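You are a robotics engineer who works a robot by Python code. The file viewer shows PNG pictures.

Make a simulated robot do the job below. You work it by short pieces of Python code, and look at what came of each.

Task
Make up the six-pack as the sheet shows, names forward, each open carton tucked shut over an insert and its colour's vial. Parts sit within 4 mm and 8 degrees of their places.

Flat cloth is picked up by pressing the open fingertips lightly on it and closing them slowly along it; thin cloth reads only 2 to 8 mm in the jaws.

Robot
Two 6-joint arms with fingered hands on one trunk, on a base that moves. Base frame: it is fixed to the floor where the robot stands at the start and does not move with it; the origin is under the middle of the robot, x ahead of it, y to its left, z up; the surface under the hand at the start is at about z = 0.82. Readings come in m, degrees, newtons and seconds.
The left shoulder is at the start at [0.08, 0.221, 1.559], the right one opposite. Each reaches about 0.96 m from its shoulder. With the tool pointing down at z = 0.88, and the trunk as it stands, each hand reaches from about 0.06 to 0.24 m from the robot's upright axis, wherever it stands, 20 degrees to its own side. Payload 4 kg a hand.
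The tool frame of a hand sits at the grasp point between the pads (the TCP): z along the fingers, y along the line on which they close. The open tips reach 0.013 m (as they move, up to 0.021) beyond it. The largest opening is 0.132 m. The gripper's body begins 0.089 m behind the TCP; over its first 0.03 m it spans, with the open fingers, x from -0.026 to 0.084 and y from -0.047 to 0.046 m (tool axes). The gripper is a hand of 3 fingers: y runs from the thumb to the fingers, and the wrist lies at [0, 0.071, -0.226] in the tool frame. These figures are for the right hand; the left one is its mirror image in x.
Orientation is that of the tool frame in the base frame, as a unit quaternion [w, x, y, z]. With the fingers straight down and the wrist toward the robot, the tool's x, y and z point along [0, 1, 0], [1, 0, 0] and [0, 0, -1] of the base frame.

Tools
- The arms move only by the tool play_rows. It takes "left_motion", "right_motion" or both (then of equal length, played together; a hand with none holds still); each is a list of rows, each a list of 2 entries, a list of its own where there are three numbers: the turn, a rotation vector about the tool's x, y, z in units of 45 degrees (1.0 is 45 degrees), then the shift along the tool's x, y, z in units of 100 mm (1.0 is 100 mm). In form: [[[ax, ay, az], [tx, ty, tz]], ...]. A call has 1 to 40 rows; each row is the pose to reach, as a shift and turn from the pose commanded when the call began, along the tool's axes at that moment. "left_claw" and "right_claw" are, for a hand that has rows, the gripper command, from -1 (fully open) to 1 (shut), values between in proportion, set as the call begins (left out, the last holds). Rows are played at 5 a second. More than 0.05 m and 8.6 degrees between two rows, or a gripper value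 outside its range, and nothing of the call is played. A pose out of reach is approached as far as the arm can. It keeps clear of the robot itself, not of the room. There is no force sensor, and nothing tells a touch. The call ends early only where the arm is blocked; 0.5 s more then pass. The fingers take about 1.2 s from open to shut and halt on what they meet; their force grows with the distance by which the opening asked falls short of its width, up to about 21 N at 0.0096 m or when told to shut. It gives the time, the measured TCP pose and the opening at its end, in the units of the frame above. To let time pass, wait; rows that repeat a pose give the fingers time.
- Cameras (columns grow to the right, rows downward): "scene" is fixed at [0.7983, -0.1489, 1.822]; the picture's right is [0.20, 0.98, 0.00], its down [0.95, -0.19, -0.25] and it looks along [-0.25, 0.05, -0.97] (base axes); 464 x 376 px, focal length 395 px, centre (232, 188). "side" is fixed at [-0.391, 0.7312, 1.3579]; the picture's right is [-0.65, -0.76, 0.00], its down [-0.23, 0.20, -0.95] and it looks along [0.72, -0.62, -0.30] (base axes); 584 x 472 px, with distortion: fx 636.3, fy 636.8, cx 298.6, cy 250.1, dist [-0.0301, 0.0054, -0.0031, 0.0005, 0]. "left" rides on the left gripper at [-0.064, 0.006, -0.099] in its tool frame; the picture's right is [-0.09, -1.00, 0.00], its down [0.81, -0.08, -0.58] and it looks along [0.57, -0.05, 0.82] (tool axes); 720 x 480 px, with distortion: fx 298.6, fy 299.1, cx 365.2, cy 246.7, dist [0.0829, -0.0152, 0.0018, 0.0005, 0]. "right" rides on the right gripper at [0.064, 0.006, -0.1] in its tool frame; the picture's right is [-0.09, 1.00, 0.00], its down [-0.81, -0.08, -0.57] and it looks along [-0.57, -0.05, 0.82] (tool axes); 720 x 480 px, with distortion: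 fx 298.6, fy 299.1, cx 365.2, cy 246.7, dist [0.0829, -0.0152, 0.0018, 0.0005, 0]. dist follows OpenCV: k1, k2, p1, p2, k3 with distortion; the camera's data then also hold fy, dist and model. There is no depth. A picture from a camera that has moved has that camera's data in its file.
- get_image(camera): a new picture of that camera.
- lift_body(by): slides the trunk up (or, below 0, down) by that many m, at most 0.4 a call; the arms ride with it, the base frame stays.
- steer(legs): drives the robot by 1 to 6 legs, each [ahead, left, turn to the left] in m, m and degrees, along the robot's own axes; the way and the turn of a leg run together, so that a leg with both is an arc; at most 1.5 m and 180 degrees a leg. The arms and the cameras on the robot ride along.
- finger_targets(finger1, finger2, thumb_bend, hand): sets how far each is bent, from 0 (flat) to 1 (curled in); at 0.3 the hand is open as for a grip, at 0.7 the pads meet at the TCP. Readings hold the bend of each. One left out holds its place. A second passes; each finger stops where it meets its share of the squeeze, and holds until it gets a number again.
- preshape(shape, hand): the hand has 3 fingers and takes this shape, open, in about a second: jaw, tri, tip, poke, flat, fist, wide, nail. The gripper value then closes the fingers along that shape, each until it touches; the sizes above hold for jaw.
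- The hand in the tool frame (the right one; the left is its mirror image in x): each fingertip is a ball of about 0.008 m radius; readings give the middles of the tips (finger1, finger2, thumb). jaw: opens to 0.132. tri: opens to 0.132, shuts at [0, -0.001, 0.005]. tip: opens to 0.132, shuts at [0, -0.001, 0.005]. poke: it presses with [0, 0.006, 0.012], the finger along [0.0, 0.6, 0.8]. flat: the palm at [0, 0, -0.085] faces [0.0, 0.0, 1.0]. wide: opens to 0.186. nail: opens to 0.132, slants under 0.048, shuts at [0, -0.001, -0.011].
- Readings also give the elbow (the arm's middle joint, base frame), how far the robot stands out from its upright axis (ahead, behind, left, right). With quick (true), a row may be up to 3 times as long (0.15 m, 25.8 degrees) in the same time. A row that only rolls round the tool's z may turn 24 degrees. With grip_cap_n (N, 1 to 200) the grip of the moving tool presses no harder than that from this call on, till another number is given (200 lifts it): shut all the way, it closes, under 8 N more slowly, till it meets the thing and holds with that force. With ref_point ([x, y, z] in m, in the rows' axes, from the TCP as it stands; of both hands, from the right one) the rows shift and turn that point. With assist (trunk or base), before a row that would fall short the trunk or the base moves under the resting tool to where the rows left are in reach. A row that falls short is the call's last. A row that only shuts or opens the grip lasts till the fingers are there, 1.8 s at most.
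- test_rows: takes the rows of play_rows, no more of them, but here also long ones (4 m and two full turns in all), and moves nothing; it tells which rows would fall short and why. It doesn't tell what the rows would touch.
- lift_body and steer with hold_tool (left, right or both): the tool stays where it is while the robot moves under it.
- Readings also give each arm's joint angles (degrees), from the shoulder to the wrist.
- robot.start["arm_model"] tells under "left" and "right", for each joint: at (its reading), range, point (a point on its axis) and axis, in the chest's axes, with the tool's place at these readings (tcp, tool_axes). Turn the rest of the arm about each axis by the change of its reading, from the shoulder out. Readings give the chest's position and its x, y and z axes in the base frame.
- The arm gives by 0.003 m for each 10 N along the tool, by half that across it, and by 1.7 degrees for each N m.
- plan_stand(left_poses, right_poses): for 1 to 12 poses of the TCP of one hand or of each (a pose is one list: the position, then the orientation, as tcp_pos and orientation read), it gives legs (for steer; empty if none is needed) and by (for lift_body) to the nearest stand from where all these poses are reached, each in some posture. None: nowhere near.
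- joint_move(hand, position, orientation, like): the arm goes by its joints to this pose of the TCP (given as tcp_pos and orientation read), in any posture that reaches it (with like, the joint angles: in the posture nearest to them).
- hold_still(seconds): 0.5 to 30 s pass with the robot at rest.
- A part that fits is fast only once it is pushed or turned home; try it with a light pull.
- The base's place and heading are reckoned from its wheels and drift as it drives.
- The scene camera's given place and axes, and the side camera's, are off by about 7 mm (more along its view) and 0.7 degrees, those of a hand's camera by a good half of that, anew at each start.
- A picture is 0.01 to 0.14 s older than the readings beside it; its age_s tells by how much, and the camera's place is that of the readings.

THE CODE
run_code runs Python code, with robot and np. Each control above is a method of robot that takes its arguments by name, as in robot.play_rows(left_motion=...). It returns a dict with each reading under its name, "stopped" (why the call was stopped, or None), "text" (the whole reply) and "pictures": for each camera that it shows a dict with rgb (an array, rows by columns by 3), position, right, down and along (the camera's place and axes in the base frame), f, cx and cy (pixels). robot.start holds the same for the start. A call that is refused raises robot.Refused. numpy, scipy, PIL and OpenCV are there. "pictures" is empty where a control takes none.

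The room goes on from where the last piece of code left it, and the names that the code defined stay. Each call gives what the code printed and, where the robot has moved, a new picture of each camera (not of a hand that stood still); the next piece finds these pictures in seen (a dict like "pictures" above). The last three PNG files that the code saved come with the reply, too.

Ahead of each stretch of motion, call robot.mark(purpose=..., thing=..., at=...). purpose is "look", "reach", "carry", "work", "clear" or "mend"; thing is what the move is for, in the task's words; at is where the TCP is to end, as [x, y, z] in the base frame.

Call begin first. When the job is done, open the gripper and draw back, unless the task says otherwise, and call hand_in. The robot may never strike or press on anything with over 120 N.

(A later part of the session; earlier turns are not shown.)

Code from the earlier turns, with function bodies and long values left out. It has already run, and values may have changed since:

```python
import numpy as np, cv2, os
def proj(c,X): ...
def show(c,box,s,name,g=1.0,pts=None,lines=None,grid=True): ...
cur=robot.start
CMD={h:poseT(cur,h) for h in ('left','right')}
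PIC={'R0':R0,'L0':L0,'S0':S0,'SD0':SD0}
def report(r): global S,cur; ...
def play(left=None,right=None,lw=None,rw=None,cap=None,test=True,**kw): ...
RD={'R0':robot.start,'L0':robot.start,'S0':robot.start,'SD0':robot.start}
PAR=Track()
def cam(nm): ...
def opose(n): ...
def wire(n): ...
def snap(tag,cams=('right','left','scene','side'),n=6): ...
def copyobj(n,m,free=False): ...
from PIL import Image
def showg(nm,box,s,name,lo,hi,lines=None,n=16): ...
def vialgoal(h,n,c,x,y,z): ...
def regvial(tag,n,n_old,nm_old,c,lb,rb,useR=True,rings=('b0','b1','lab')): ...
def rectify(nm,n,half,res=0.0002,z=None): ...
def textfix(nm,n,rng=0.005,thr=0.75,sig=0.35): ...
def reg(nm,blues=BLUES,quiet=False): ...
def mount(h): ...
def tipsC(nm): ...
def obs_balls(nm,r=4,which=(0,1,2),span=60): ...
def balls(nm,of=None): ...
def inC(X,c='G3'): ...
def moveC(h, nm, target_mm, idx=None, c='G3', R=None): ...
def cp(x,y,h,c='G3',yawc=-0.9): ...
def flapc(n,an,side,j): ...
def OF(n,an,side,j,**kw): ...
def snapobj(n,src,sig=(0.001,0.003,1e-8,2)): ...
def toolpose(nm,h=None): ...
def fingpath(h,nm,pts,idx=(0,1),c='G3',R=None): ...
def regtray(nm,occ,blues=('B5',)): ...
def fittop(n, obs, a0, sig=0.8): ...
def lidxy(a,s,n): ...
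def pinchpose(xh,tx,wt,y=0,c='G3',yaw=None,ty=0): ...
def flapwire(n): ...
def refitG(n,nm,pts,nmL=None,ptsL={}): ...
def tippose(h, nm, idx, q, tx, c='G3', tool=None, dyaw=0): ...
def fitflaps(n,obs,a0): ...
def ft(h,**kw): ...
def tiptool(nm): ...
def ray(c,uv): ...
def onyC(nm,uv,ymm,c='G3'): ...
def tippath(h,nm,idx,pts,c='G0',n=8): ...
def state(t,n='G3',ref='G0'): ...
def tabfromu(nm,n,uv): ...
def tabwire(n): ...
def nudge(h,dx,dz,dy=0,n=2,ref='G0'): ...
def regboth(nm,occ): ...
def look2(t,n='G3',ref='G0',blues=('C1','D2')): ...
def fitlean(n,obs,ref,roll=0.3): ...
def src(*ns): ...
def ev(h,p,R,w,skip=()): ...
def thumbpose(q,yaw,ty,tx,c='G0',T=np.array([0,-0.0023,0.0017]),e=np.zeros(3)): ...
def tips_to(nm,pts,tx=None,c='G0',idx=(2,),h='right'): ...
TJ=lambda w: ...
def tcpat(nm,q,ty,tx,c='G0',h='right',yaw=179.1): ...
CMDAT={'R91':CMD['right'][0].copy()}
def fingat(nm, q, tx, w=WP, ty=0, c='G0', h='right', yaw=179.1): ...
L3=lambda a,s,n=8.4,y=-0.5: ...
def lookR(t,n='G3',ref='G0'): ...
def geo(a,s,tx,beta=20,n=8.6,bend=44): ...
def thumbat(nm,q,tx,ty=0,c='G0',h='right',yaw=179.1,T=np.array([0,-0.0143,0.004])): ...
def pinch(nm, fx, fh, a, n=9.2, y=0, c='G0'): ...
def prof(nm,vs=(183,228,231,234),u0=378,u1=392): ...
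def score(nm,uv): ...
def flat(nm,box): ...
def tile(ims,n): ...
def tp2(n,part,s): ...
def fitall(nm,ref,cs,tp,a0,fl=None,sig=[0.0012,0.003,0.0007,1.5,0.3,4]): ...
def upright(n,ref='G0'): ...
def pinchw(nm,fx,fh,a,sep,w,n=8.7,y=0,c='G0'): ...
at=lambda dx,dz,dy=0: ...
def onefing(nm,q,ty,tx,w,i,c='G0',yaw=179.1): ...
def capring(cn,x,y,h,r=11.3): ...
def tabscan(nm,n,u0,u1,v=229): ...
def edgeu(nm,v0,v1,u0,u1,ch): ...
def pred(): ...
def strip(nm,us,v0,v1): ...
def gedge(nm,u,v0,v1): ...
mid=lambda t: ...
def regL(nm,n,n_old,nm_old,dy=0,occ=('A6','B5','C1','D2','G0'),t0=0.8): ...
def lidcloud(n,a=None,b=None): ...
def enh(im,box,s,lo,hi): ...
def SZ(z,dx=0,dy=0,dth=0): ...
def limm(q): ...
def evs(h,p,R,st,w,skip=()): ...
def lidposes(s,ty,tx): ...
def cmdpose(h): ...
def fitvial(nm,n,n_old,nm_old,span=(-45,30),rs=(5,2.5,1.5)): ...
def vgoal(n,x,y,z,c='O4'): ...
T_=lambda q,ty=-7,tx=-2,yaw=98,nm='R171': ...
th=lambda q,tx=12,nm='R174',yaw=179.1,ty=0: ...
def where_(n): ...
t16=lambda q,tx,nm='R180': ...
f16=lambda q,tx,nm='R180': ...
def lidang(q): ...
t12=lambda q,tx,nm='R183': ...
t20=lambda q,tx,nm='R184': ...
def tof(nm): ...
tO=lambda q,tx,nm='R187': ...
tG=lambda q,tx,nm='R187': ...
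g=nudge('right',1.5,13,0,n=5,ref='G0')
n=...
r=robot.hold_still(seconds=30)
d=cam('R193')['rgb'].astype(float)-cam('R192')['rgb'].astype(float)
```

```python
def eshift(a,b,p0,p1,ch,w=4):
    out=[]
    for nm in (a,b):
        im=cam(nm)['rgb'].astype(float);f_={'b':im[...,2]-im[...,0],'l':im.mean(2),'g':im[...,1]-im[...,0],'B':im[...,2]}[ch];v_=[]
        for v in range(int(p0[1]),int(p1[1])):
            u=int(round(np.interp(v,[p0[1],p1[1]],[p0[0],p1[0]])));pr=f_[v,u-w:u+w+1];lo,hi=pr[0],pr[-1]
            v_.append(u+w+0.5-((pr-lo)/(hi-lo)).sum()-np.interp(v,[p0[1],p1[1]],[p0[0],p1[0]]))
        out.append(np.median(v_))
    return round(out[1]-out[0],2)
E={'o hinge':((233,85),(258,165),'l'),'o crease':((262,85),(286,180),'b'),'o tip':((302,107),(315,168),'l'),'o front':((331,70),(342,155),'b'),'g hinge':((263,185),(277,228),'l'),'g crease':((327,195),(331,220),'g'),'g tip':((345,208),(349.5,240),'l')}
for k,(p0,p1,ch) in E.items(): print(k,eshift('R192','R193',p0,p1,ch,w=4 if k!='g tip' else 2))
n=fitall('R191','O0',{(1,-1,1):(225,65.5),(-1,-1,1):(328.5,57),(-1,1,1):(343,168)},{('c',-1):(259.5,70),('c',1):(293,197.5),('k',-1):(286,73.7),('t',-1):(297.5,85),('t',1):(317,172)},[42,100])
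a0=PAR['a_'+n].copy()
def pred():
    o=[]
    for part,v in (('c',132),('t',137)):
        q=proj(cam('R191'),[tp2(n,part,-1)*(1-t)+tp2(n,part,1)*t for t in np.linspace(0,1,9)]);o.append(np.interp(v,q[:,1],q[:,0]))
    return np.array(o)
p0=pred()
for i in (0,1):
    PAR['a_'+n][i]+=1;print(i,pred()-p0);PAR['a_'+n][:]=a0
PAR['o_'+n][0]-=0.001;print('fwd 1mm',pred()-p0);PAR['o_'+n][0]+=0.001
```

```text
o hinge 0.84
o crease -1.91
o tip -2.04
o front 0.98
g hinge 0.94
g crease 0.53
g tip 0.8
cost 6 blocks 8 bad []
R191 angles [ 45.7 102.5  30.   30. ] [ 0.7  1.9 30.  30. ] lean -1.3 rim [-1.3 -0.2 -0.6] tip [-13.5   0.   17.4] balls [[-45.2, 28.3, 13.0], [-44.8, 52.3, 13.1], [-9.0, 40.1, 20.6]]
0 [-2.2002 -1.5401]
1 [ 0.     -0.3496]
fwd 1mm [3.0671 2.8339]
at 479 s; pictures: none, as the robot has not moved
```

```python
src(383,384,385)
for nm in ('R172','R173','R174'): print(nm,inC(tipsC(nm),'O0').tolist())
copyobj('o174','O0');PAR['a_o174'][:]=[119,29,0,0]
show(cam('R174'),(290,150,430,280),7,'a.png',0.6,lines=wire('O0')[1:2]+[[flapc('o174','a_o174',s,-1),flapc('o174','a_o174',s,1)] for s in (-1,1)])
show(cam('R173'),(290,150,430,280),7,'b.png',0.6,lines=wire('O0')[1:2])
```

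```text
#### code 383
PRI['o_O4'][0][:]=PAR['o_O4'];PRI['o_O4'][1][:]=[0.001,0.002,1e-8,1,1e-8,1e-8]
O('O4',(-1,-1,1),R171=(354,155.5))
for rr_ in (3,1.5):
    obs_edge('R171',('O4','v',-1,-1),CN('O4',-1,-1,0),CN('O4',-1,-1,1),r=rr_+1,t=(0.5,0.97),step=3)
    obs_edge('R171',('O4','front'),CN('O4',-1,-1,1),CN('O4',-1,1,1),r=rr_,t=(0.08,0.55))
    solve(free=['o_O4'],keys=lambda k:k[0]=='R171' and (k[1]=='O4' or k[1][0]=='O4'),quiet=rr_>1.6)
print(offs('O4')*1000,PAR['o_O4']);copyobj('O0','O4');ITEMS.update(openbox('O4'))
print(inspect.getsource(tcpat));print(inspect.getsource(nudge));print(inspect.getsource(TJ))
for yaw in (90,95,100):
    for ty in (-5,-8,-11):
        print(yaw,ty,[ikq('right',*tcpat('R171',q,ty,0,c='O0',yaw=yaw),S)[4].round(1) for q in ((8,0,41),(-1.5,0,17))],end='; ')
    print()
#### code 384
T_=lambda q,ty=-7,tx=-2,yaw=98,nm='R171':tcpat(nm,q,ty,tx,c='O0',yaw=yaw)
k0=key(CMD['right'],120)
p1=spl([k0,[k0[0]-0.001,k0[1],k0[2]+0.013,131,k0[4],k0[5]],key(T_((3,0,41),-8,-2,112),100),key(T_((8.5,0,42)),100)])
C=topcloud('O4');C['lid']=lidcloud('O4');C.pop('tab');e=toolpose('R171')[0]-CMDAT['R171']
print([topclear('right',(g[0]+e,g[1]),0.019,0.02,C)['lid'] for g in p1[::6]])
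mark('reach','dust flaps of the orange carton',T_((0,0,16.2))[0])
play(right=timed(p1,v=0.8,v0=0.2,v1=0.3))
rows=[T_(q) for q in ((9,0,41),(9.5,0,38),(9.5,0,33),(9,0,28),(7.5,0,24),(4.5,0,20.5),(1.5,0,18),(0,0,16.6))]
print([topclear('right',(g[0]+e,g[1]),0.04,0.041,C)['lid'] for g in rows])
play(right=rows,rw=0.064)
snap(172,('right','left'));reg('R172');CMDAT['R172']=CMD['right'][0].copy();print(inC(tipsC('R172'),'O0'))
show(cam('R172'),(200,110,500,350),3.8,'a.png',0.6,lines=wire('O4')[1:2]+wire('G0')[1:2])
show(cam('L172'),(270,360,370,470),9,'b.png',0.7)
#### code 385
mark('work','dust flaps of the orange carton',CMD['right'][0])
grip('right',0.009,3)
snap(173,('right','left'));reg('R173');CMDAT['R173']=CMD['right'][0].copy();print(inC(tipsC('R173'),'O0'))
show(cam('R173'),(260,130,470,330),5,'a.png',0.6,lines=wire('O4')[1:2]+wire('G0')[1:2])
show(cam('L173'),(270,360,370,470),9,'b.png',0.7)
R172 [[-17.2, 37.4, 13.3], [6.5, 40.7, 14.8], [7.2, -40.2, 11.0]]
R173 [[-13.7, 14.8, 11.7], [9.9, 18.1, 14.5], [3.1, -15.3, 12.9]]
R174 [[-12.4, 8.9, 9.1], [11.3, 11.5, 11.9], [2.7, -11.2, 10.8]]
at 479 s; pictures: a.png, b.png
```

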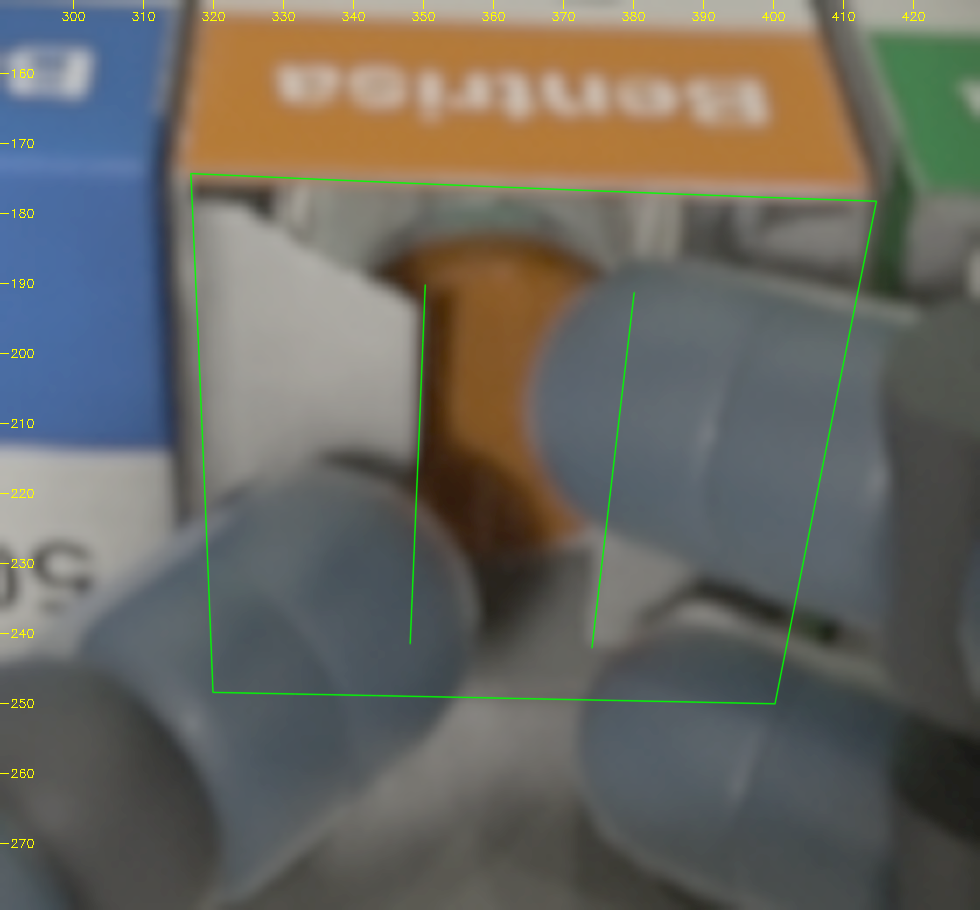

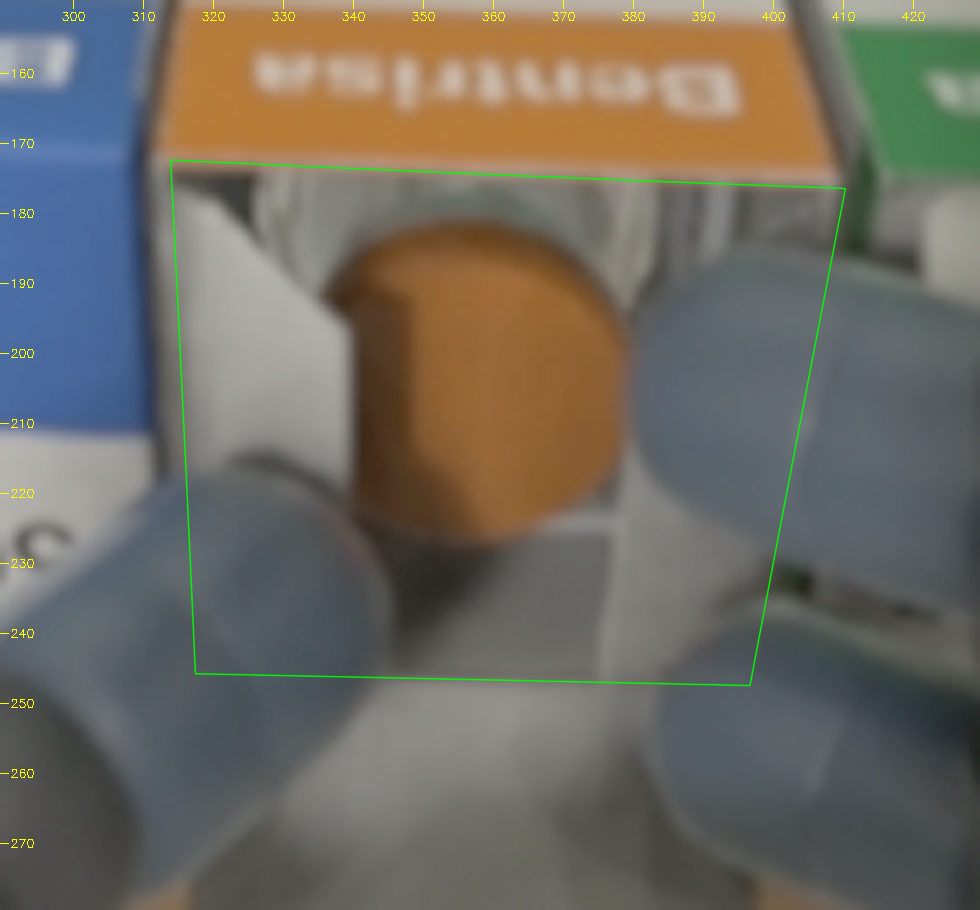

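```python
Xs=np.array([0.57,-0.21,0.955]);nrm=np.array([-0.87,0,0.5]);L_=[]
for k in PIC:
    try: c=cam(k)
    except Exception: continue
    d=Xs-np.array(c['position']);dist=np.linalg.norm(d)
    if np.dot(d,c['along'])<=0: continue
    uv=proj(c,[Xs])[0];h_,w_=c['rgb'].shape[:2]
    if 30<uv[0]<w_-30 and 30<uv[1]<h_-30: L_.append((round(c['f']/dist*np.sqrt(max(0,-d@nrm/dist)),0),k,uv.round(0),round(dist,2)))
L_.sort(key=lambda x:-x[0]);print(L_[:25])
def rect(k,W_=1500,H_=1080):
    u,v=np.meshgrid(np.linspace(0,1,W_),np.linspace(0,1,H_))
    P_=np.stack([0.648+(0.497-0.648)*v,0.0-0.42*u,1.085+(0.823-1.085)*v],-1).reshape(-1,3)
    q=proj(cam(k),P_).reshape(H_,W_,2).astype(np.float32)
    return cv2.remap(np.clip(255*(cam(k)['rgb'].astype(np.float32)/255)**0.7,0,255).astype(np.uint8),q[...,0],q[...,1],cv2.INTER_CUBIC)
for (s_,k,_,_),fn in zip(L_[:3],('a.png','b.png','c.png')): Image.fromarray(rect(k)).save(fn)
```

```text
[(np.float64(868.0), 'R48', array([526., 429.]), np.float64(0.33)), (np.float64(865.0), 'R47', array([528., 421.]), np.float64(0.33)), (np.float64(861.0), 'R64', array([ 92., 446.]), np.float64(0.3)), (np.float64(850.0), 'R157', array([530., 444.]), np.float64(0.32)), (np.float64(825.0), 'R126', array([ 66., 441.]), np.float64(0.31)), (np.float64(825.0), 'R156', array([532., 444.]), np.float64(0.33)), (np.float64(824.0), 'R116', array([ 62., 445.]), np.float64(0.31)), (np.float64(823.0), 'R117', array([ 71., 435.]), np.float64(0.31)), (np.float64(821.0), 'R158', array([533., 442.]), np.float64(0.33)), (np.float64(820.0), 'R118', array([ 73., 431.]), np.float64(0.32)), (np.float64(819.0), 'R127', array([ 72., 430.]), np.float64(0.32)), (np.float64(817.0), 'R70', array([ 62., 446.]), np.float64(0.31)), (np.float64(817.0), 'R71', array([ 62., 446.]),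 np.float64(0.31)), (np.float64(817.0), 'R72', array([ 62., 446.]), np.float64(0.31)), (np.float64(816.0), 'R69', array([ 60., 447.]), np.float64(0.31)), (np.float64(815.0), 'R67', array([ 63., 445.]), np.float64(0.31)), (np.float64(815.0), 'R68', array([ 62., 446.]), np.float64(0.31)), (np.float64(808.0), 'R153', array([589., 444.]), np.float64(0.34)), (np.float64(806.0), 'R73', array([ 64., 430.]), np.float64(0.32)), (np.float64(806.0), 'R74', array([ 64., 430.]), np.float64(0.32)), (np.float64(802.0), 'R152', array([579., 422.]), np.float64(0.35)), (np.float64(796.0), 'R151', array([583., 417.]), np.float64(0.35)), (np.float64(790.0), 'R106', array([ 81., 399.]), np.float64(0.33)), (np.float64(789.0), 'R107', array([ 81., 399.]), np.float64(0.33)), (np.float64(789.0), 'R108', array([ 81., 400.]), np.float64(0.33))]
at 479 s; pictures: a.png, b.png, c.png
```

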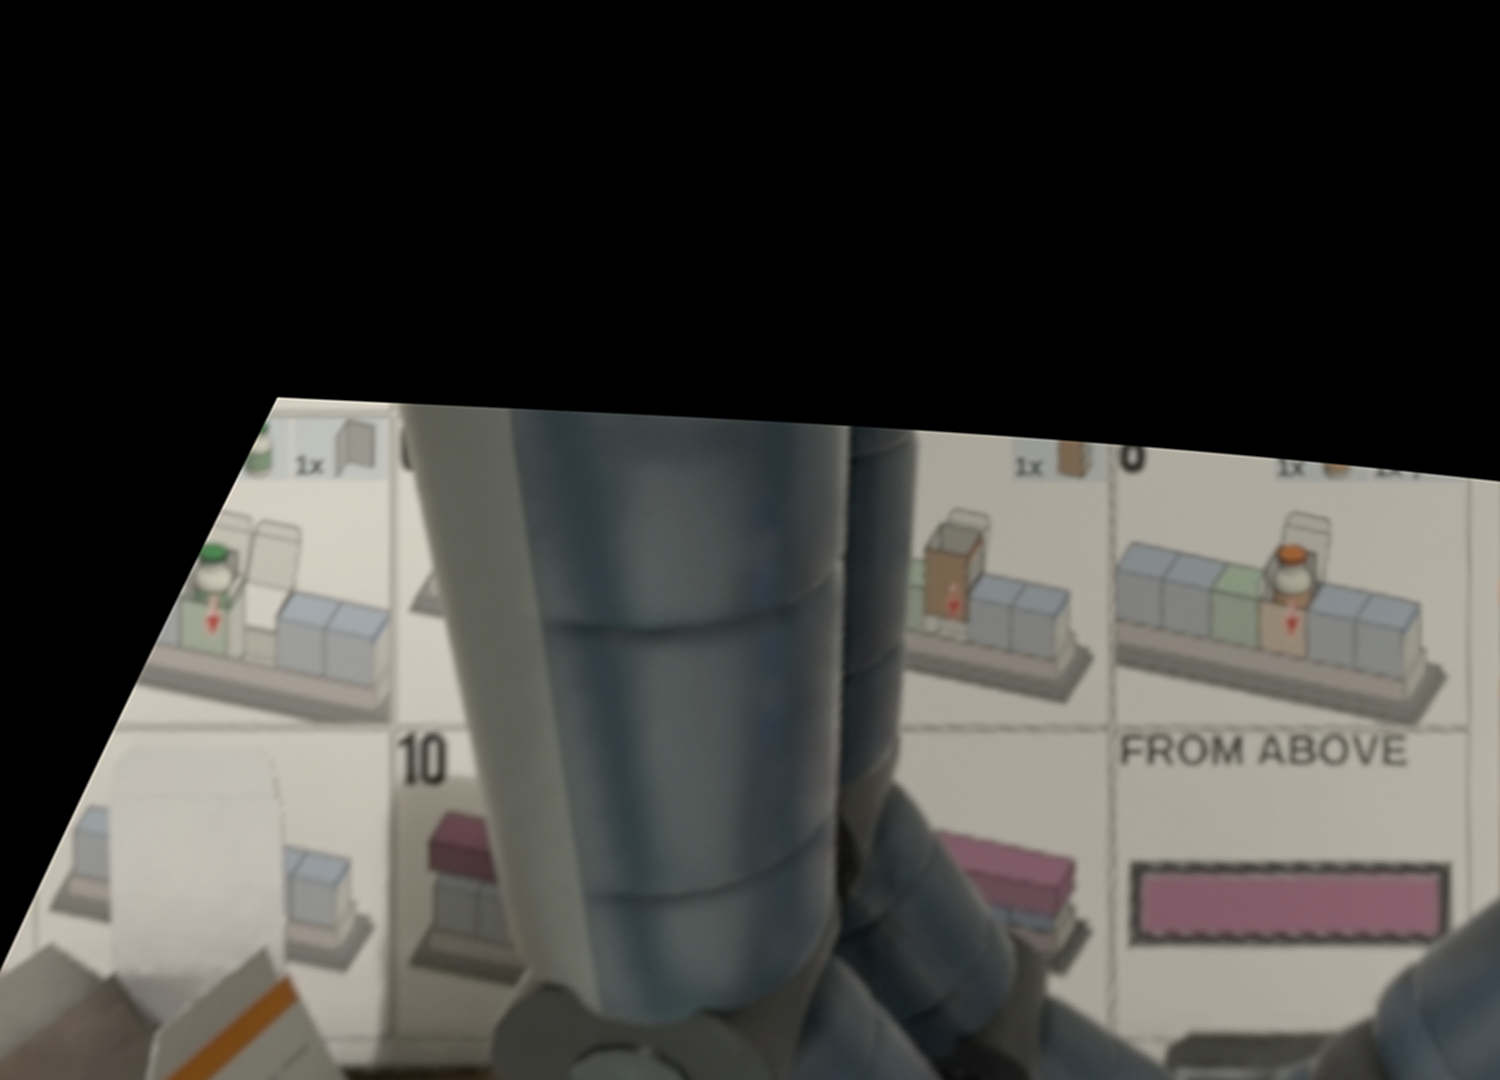

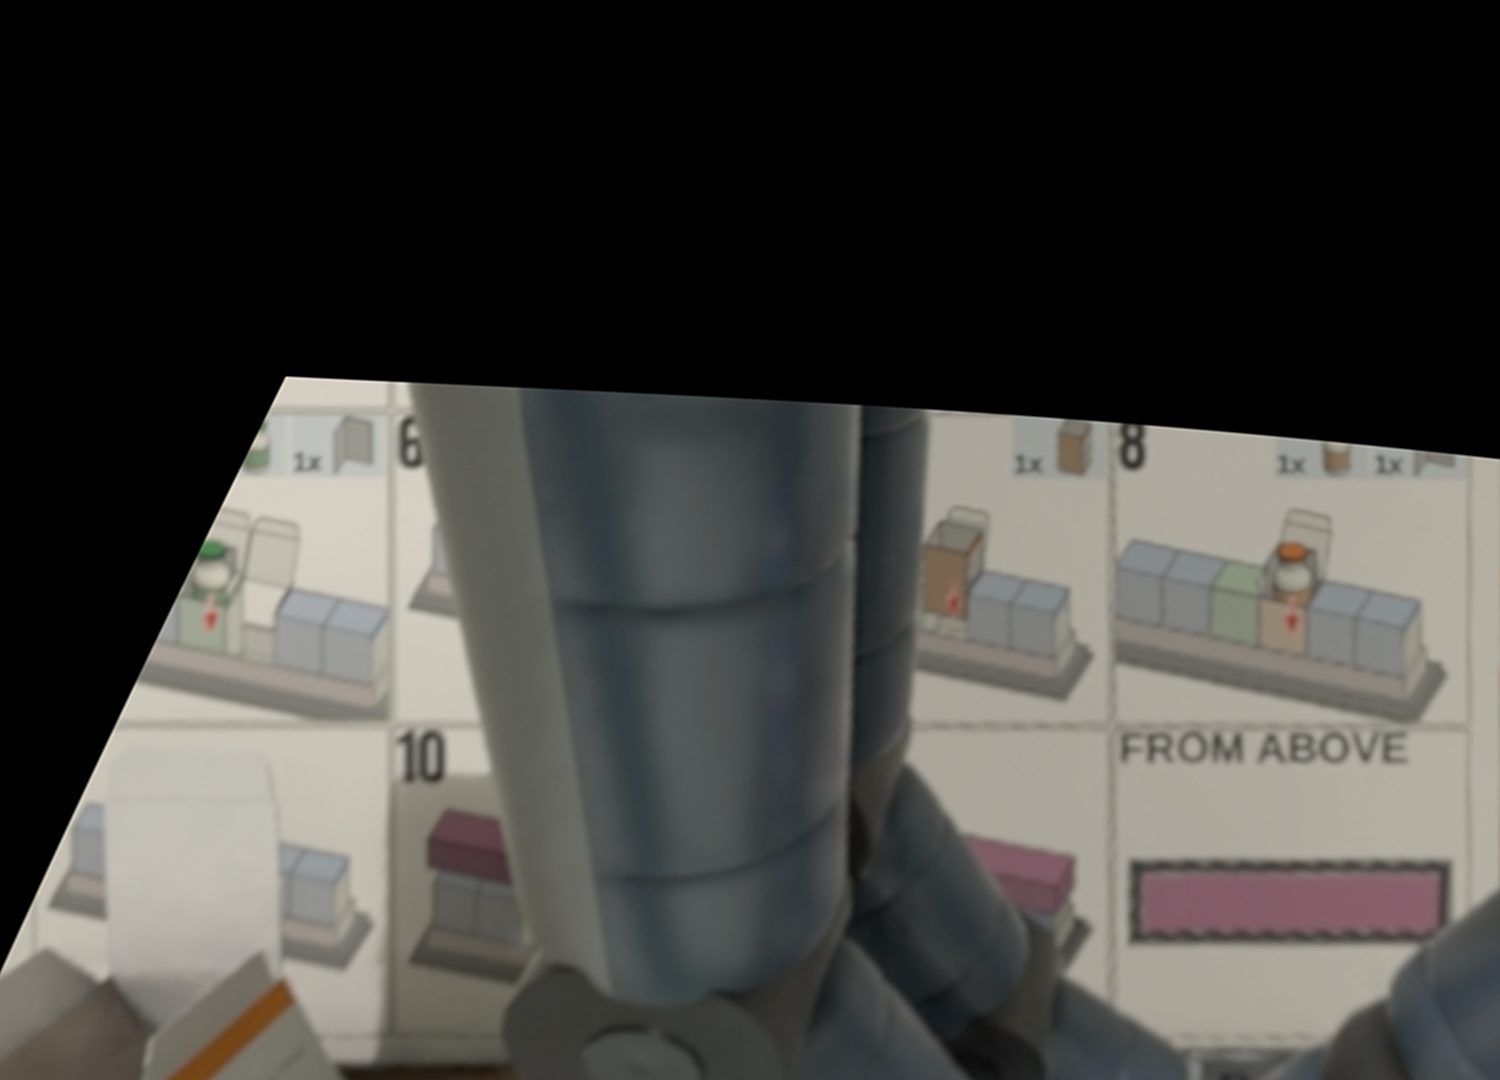

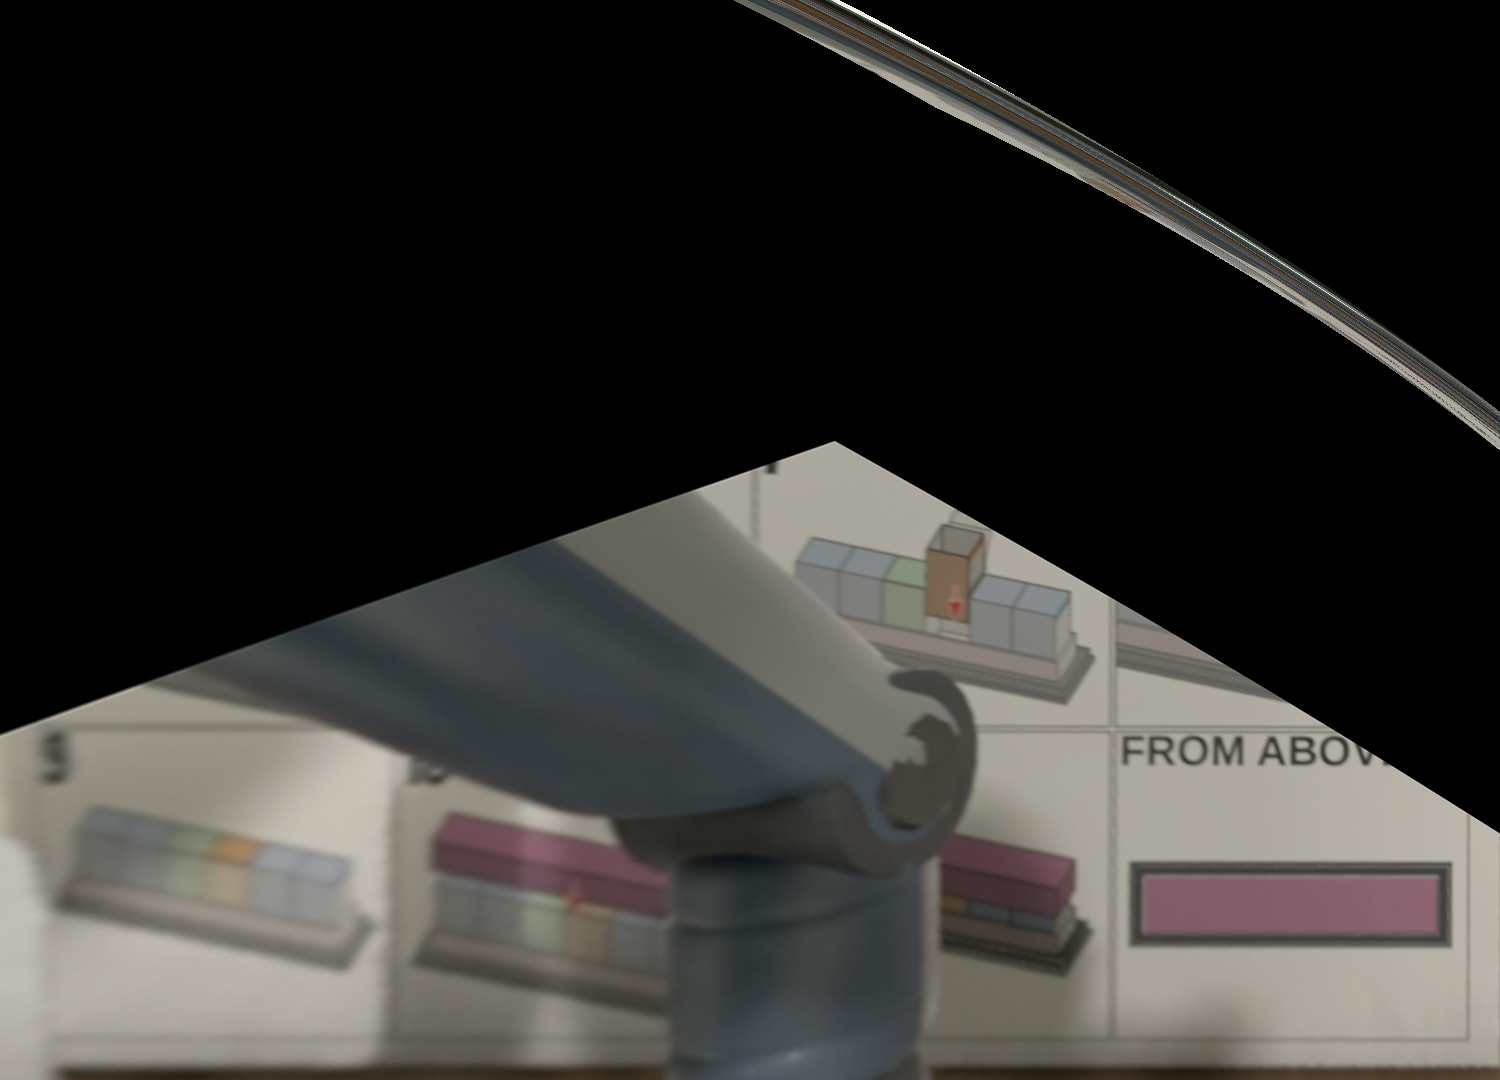

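```python
pg,Rg=opose('G0');Xc=pg+Rg@[0,0,0.072]
def crop(k,X_=None,hw=62,z=3):
    uv=proj(cam(k),[Xc if X_ is None else X_])[0].round().astype(int);a=show(cam(k),(uv[0]-hw,uv[1]-hw,uv[0]+hw,uv[1]+hw),z,None,0.65);a=np.ascontiguousarray(a);cv2.putText(a,'%s %.0f'%(k,RD[k]['time']),(5,a.shape[0]-8),0,0.7,(255,0,0),2);return a
ks_=[k for k in PIC if k[0]=='R' and k[1:].isdigit() and 56<=int(k[1:])<=95]
print(ks_)
Image.fromarray(tile([crop(k) for k in ks_[:16]],4)).save('a.png')
Image.fromarray(tile([crop(k) for k in ks_[16:32]],4)).save('b.png')
```

```text
['R56', 'R57', 'R58', 'R59', 'R60', 'R61', 'R62', 'R63', 'R64', 'R65', 'R66', 'R67', 'R68', 'R69', 'R70', 'R71', 'R72', 'R73', 'R74', 'R75', 'R76', 'R77', 'R78', 'R79', 'R80', 'R81', 'R82', 'R83', 'R84', 'R85', 'R86', 'R87', 'R88', 'R89', 'R90', 'R91', 'R92', 'R93', 'R94', 'R95']
at 479 s; pictures: a.png, b.png
```

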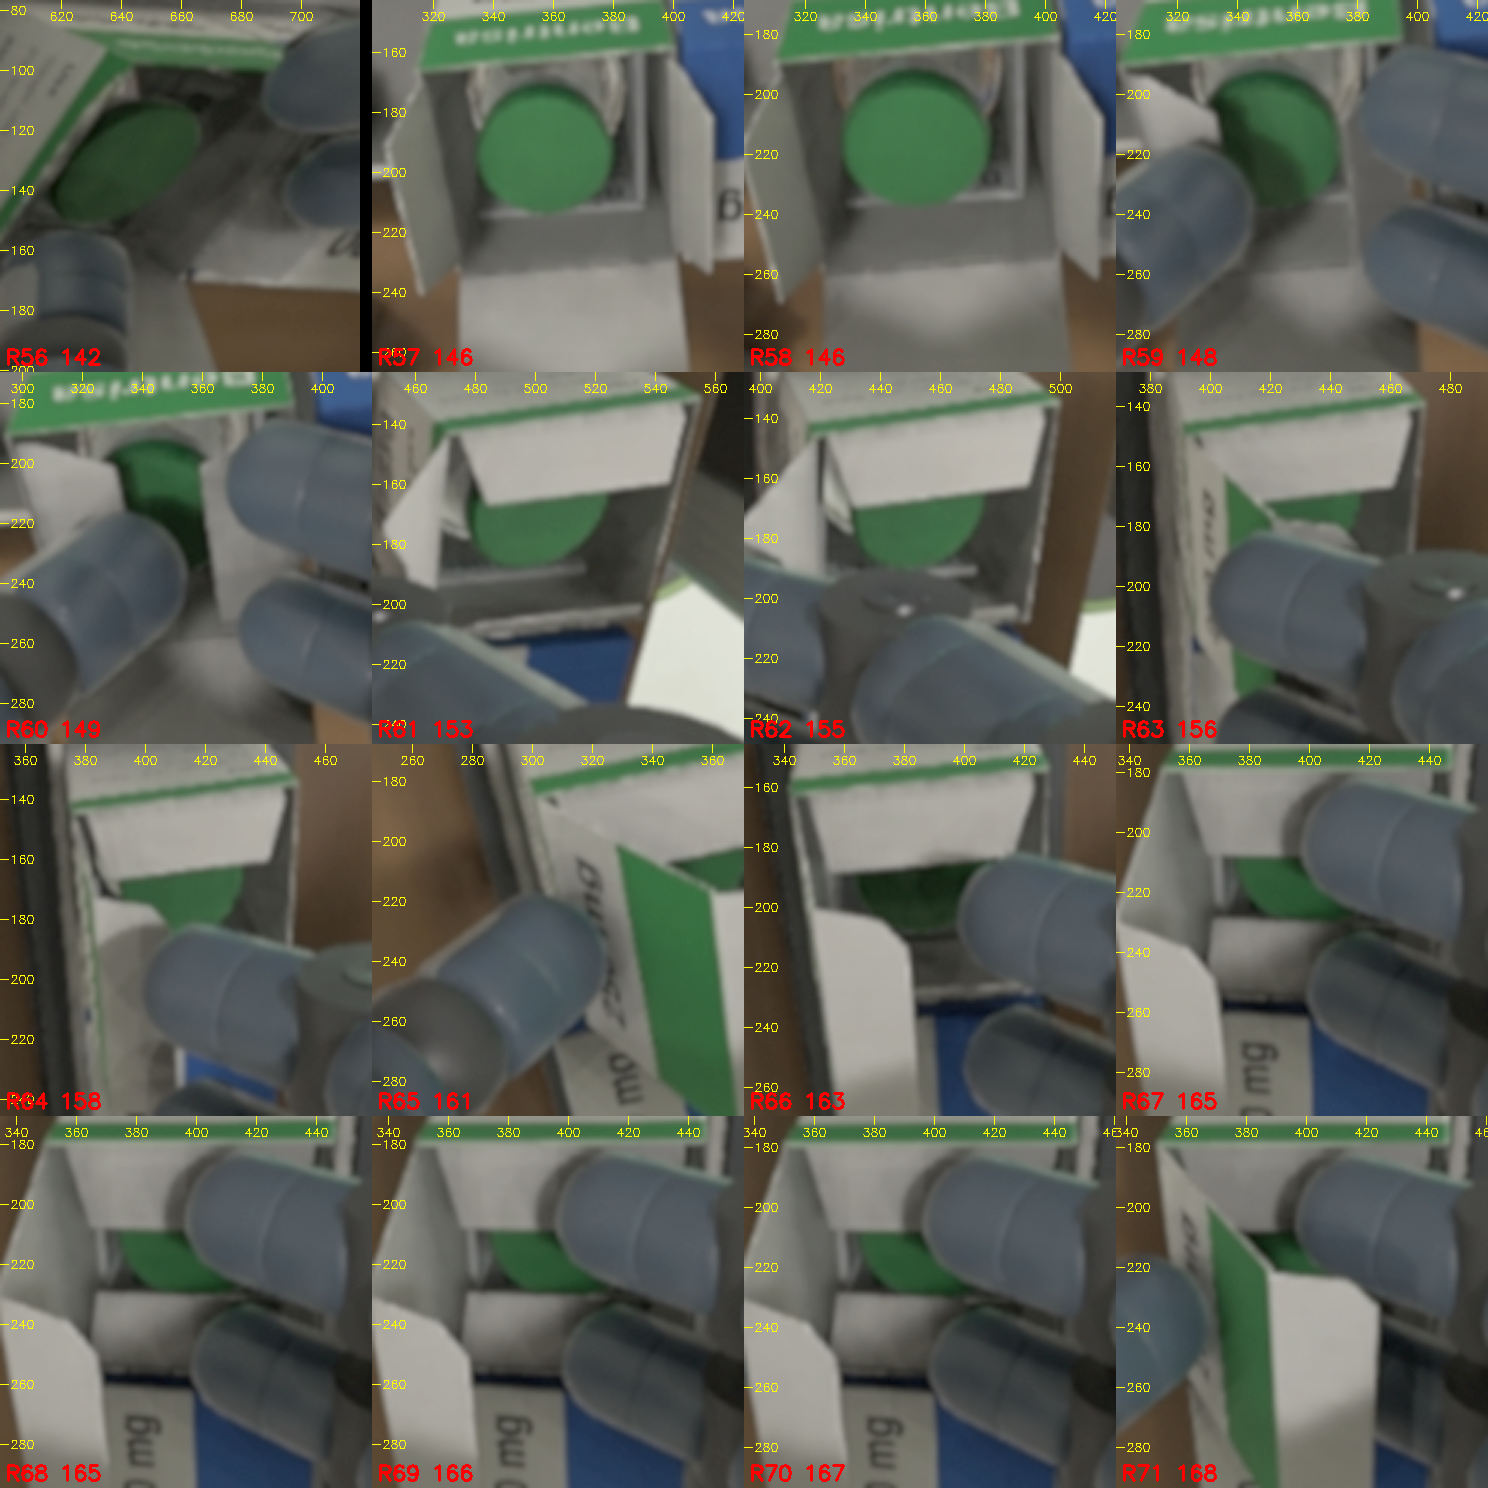

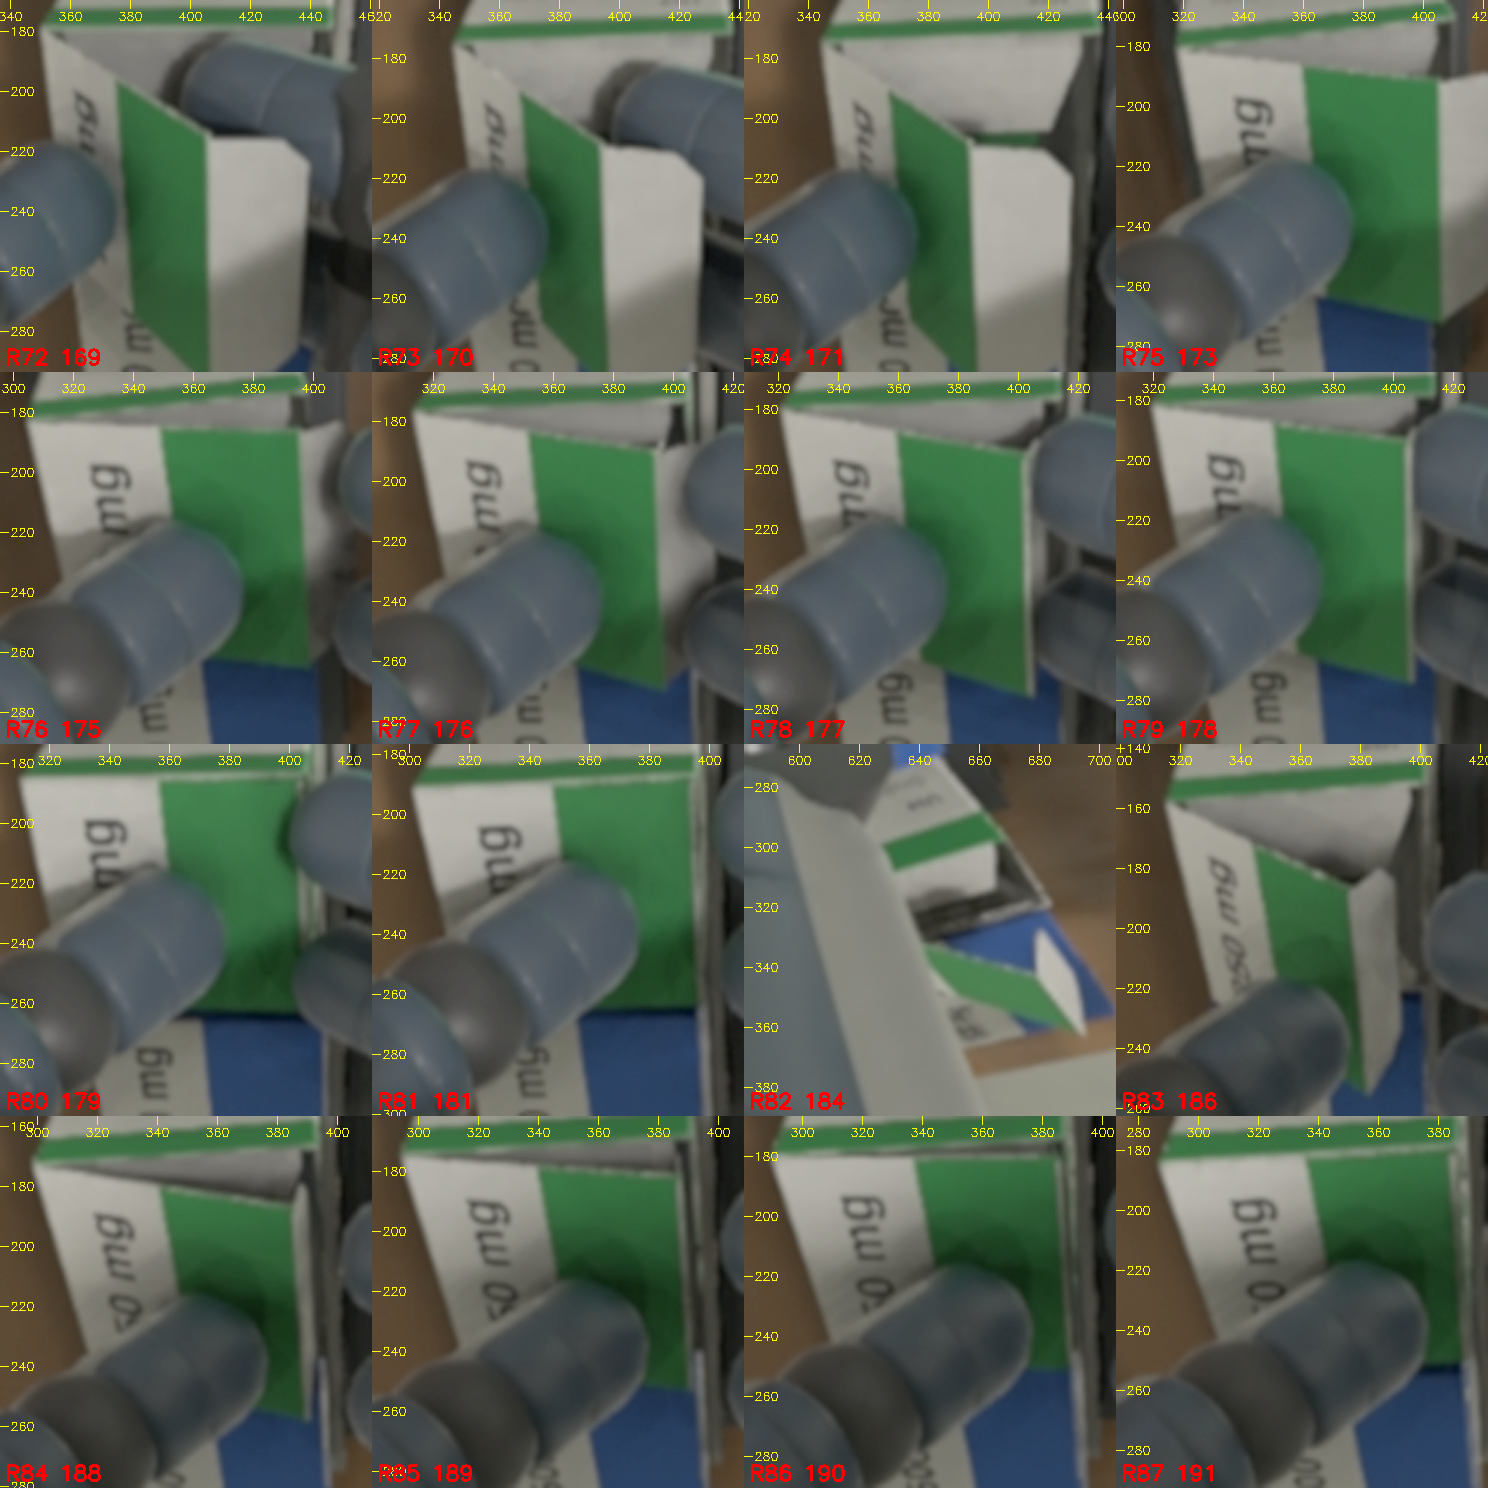

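```python
for nm in ('R59','R60','R67','R70'): print(nm,inC(tipsC(nm),'G0').tolist())
Image.fromarray(tile([crop(k,hw=56,z=6.5) for k in ('R60','R61','R115','R117')],2)).save('a.png')
po,Ro=opose('O0');Xo=po+Ro@[0,0,0.072]
Image.fromarray(tile([crop(k,Xo,hw=56,z=6.5) for k in ('R175','R178','R165','R171')],2)).save('b.png')
```

```text
R59 [[-14.6, 16.6, 10.1], [9.3, 16.5, 11.3], [-2.6, -15.3, 11.7]]
R60 [[-13.4, 14.6, 8.3], [10.6, 14.0, 9.4], [-1.4, -8.6, 9.8]]
R67 [[-8.6, -15.4, 7.5], [-8.8, 8.6, 7.4], [37.7, -3.4, 18.1]]
R70 [[-8.1, -14.9, 7.1], [-8.7, 9.1, 6.9], [27.3, -2.9, 15.4]]
at 479 s; pictures: a.png, b.png
```

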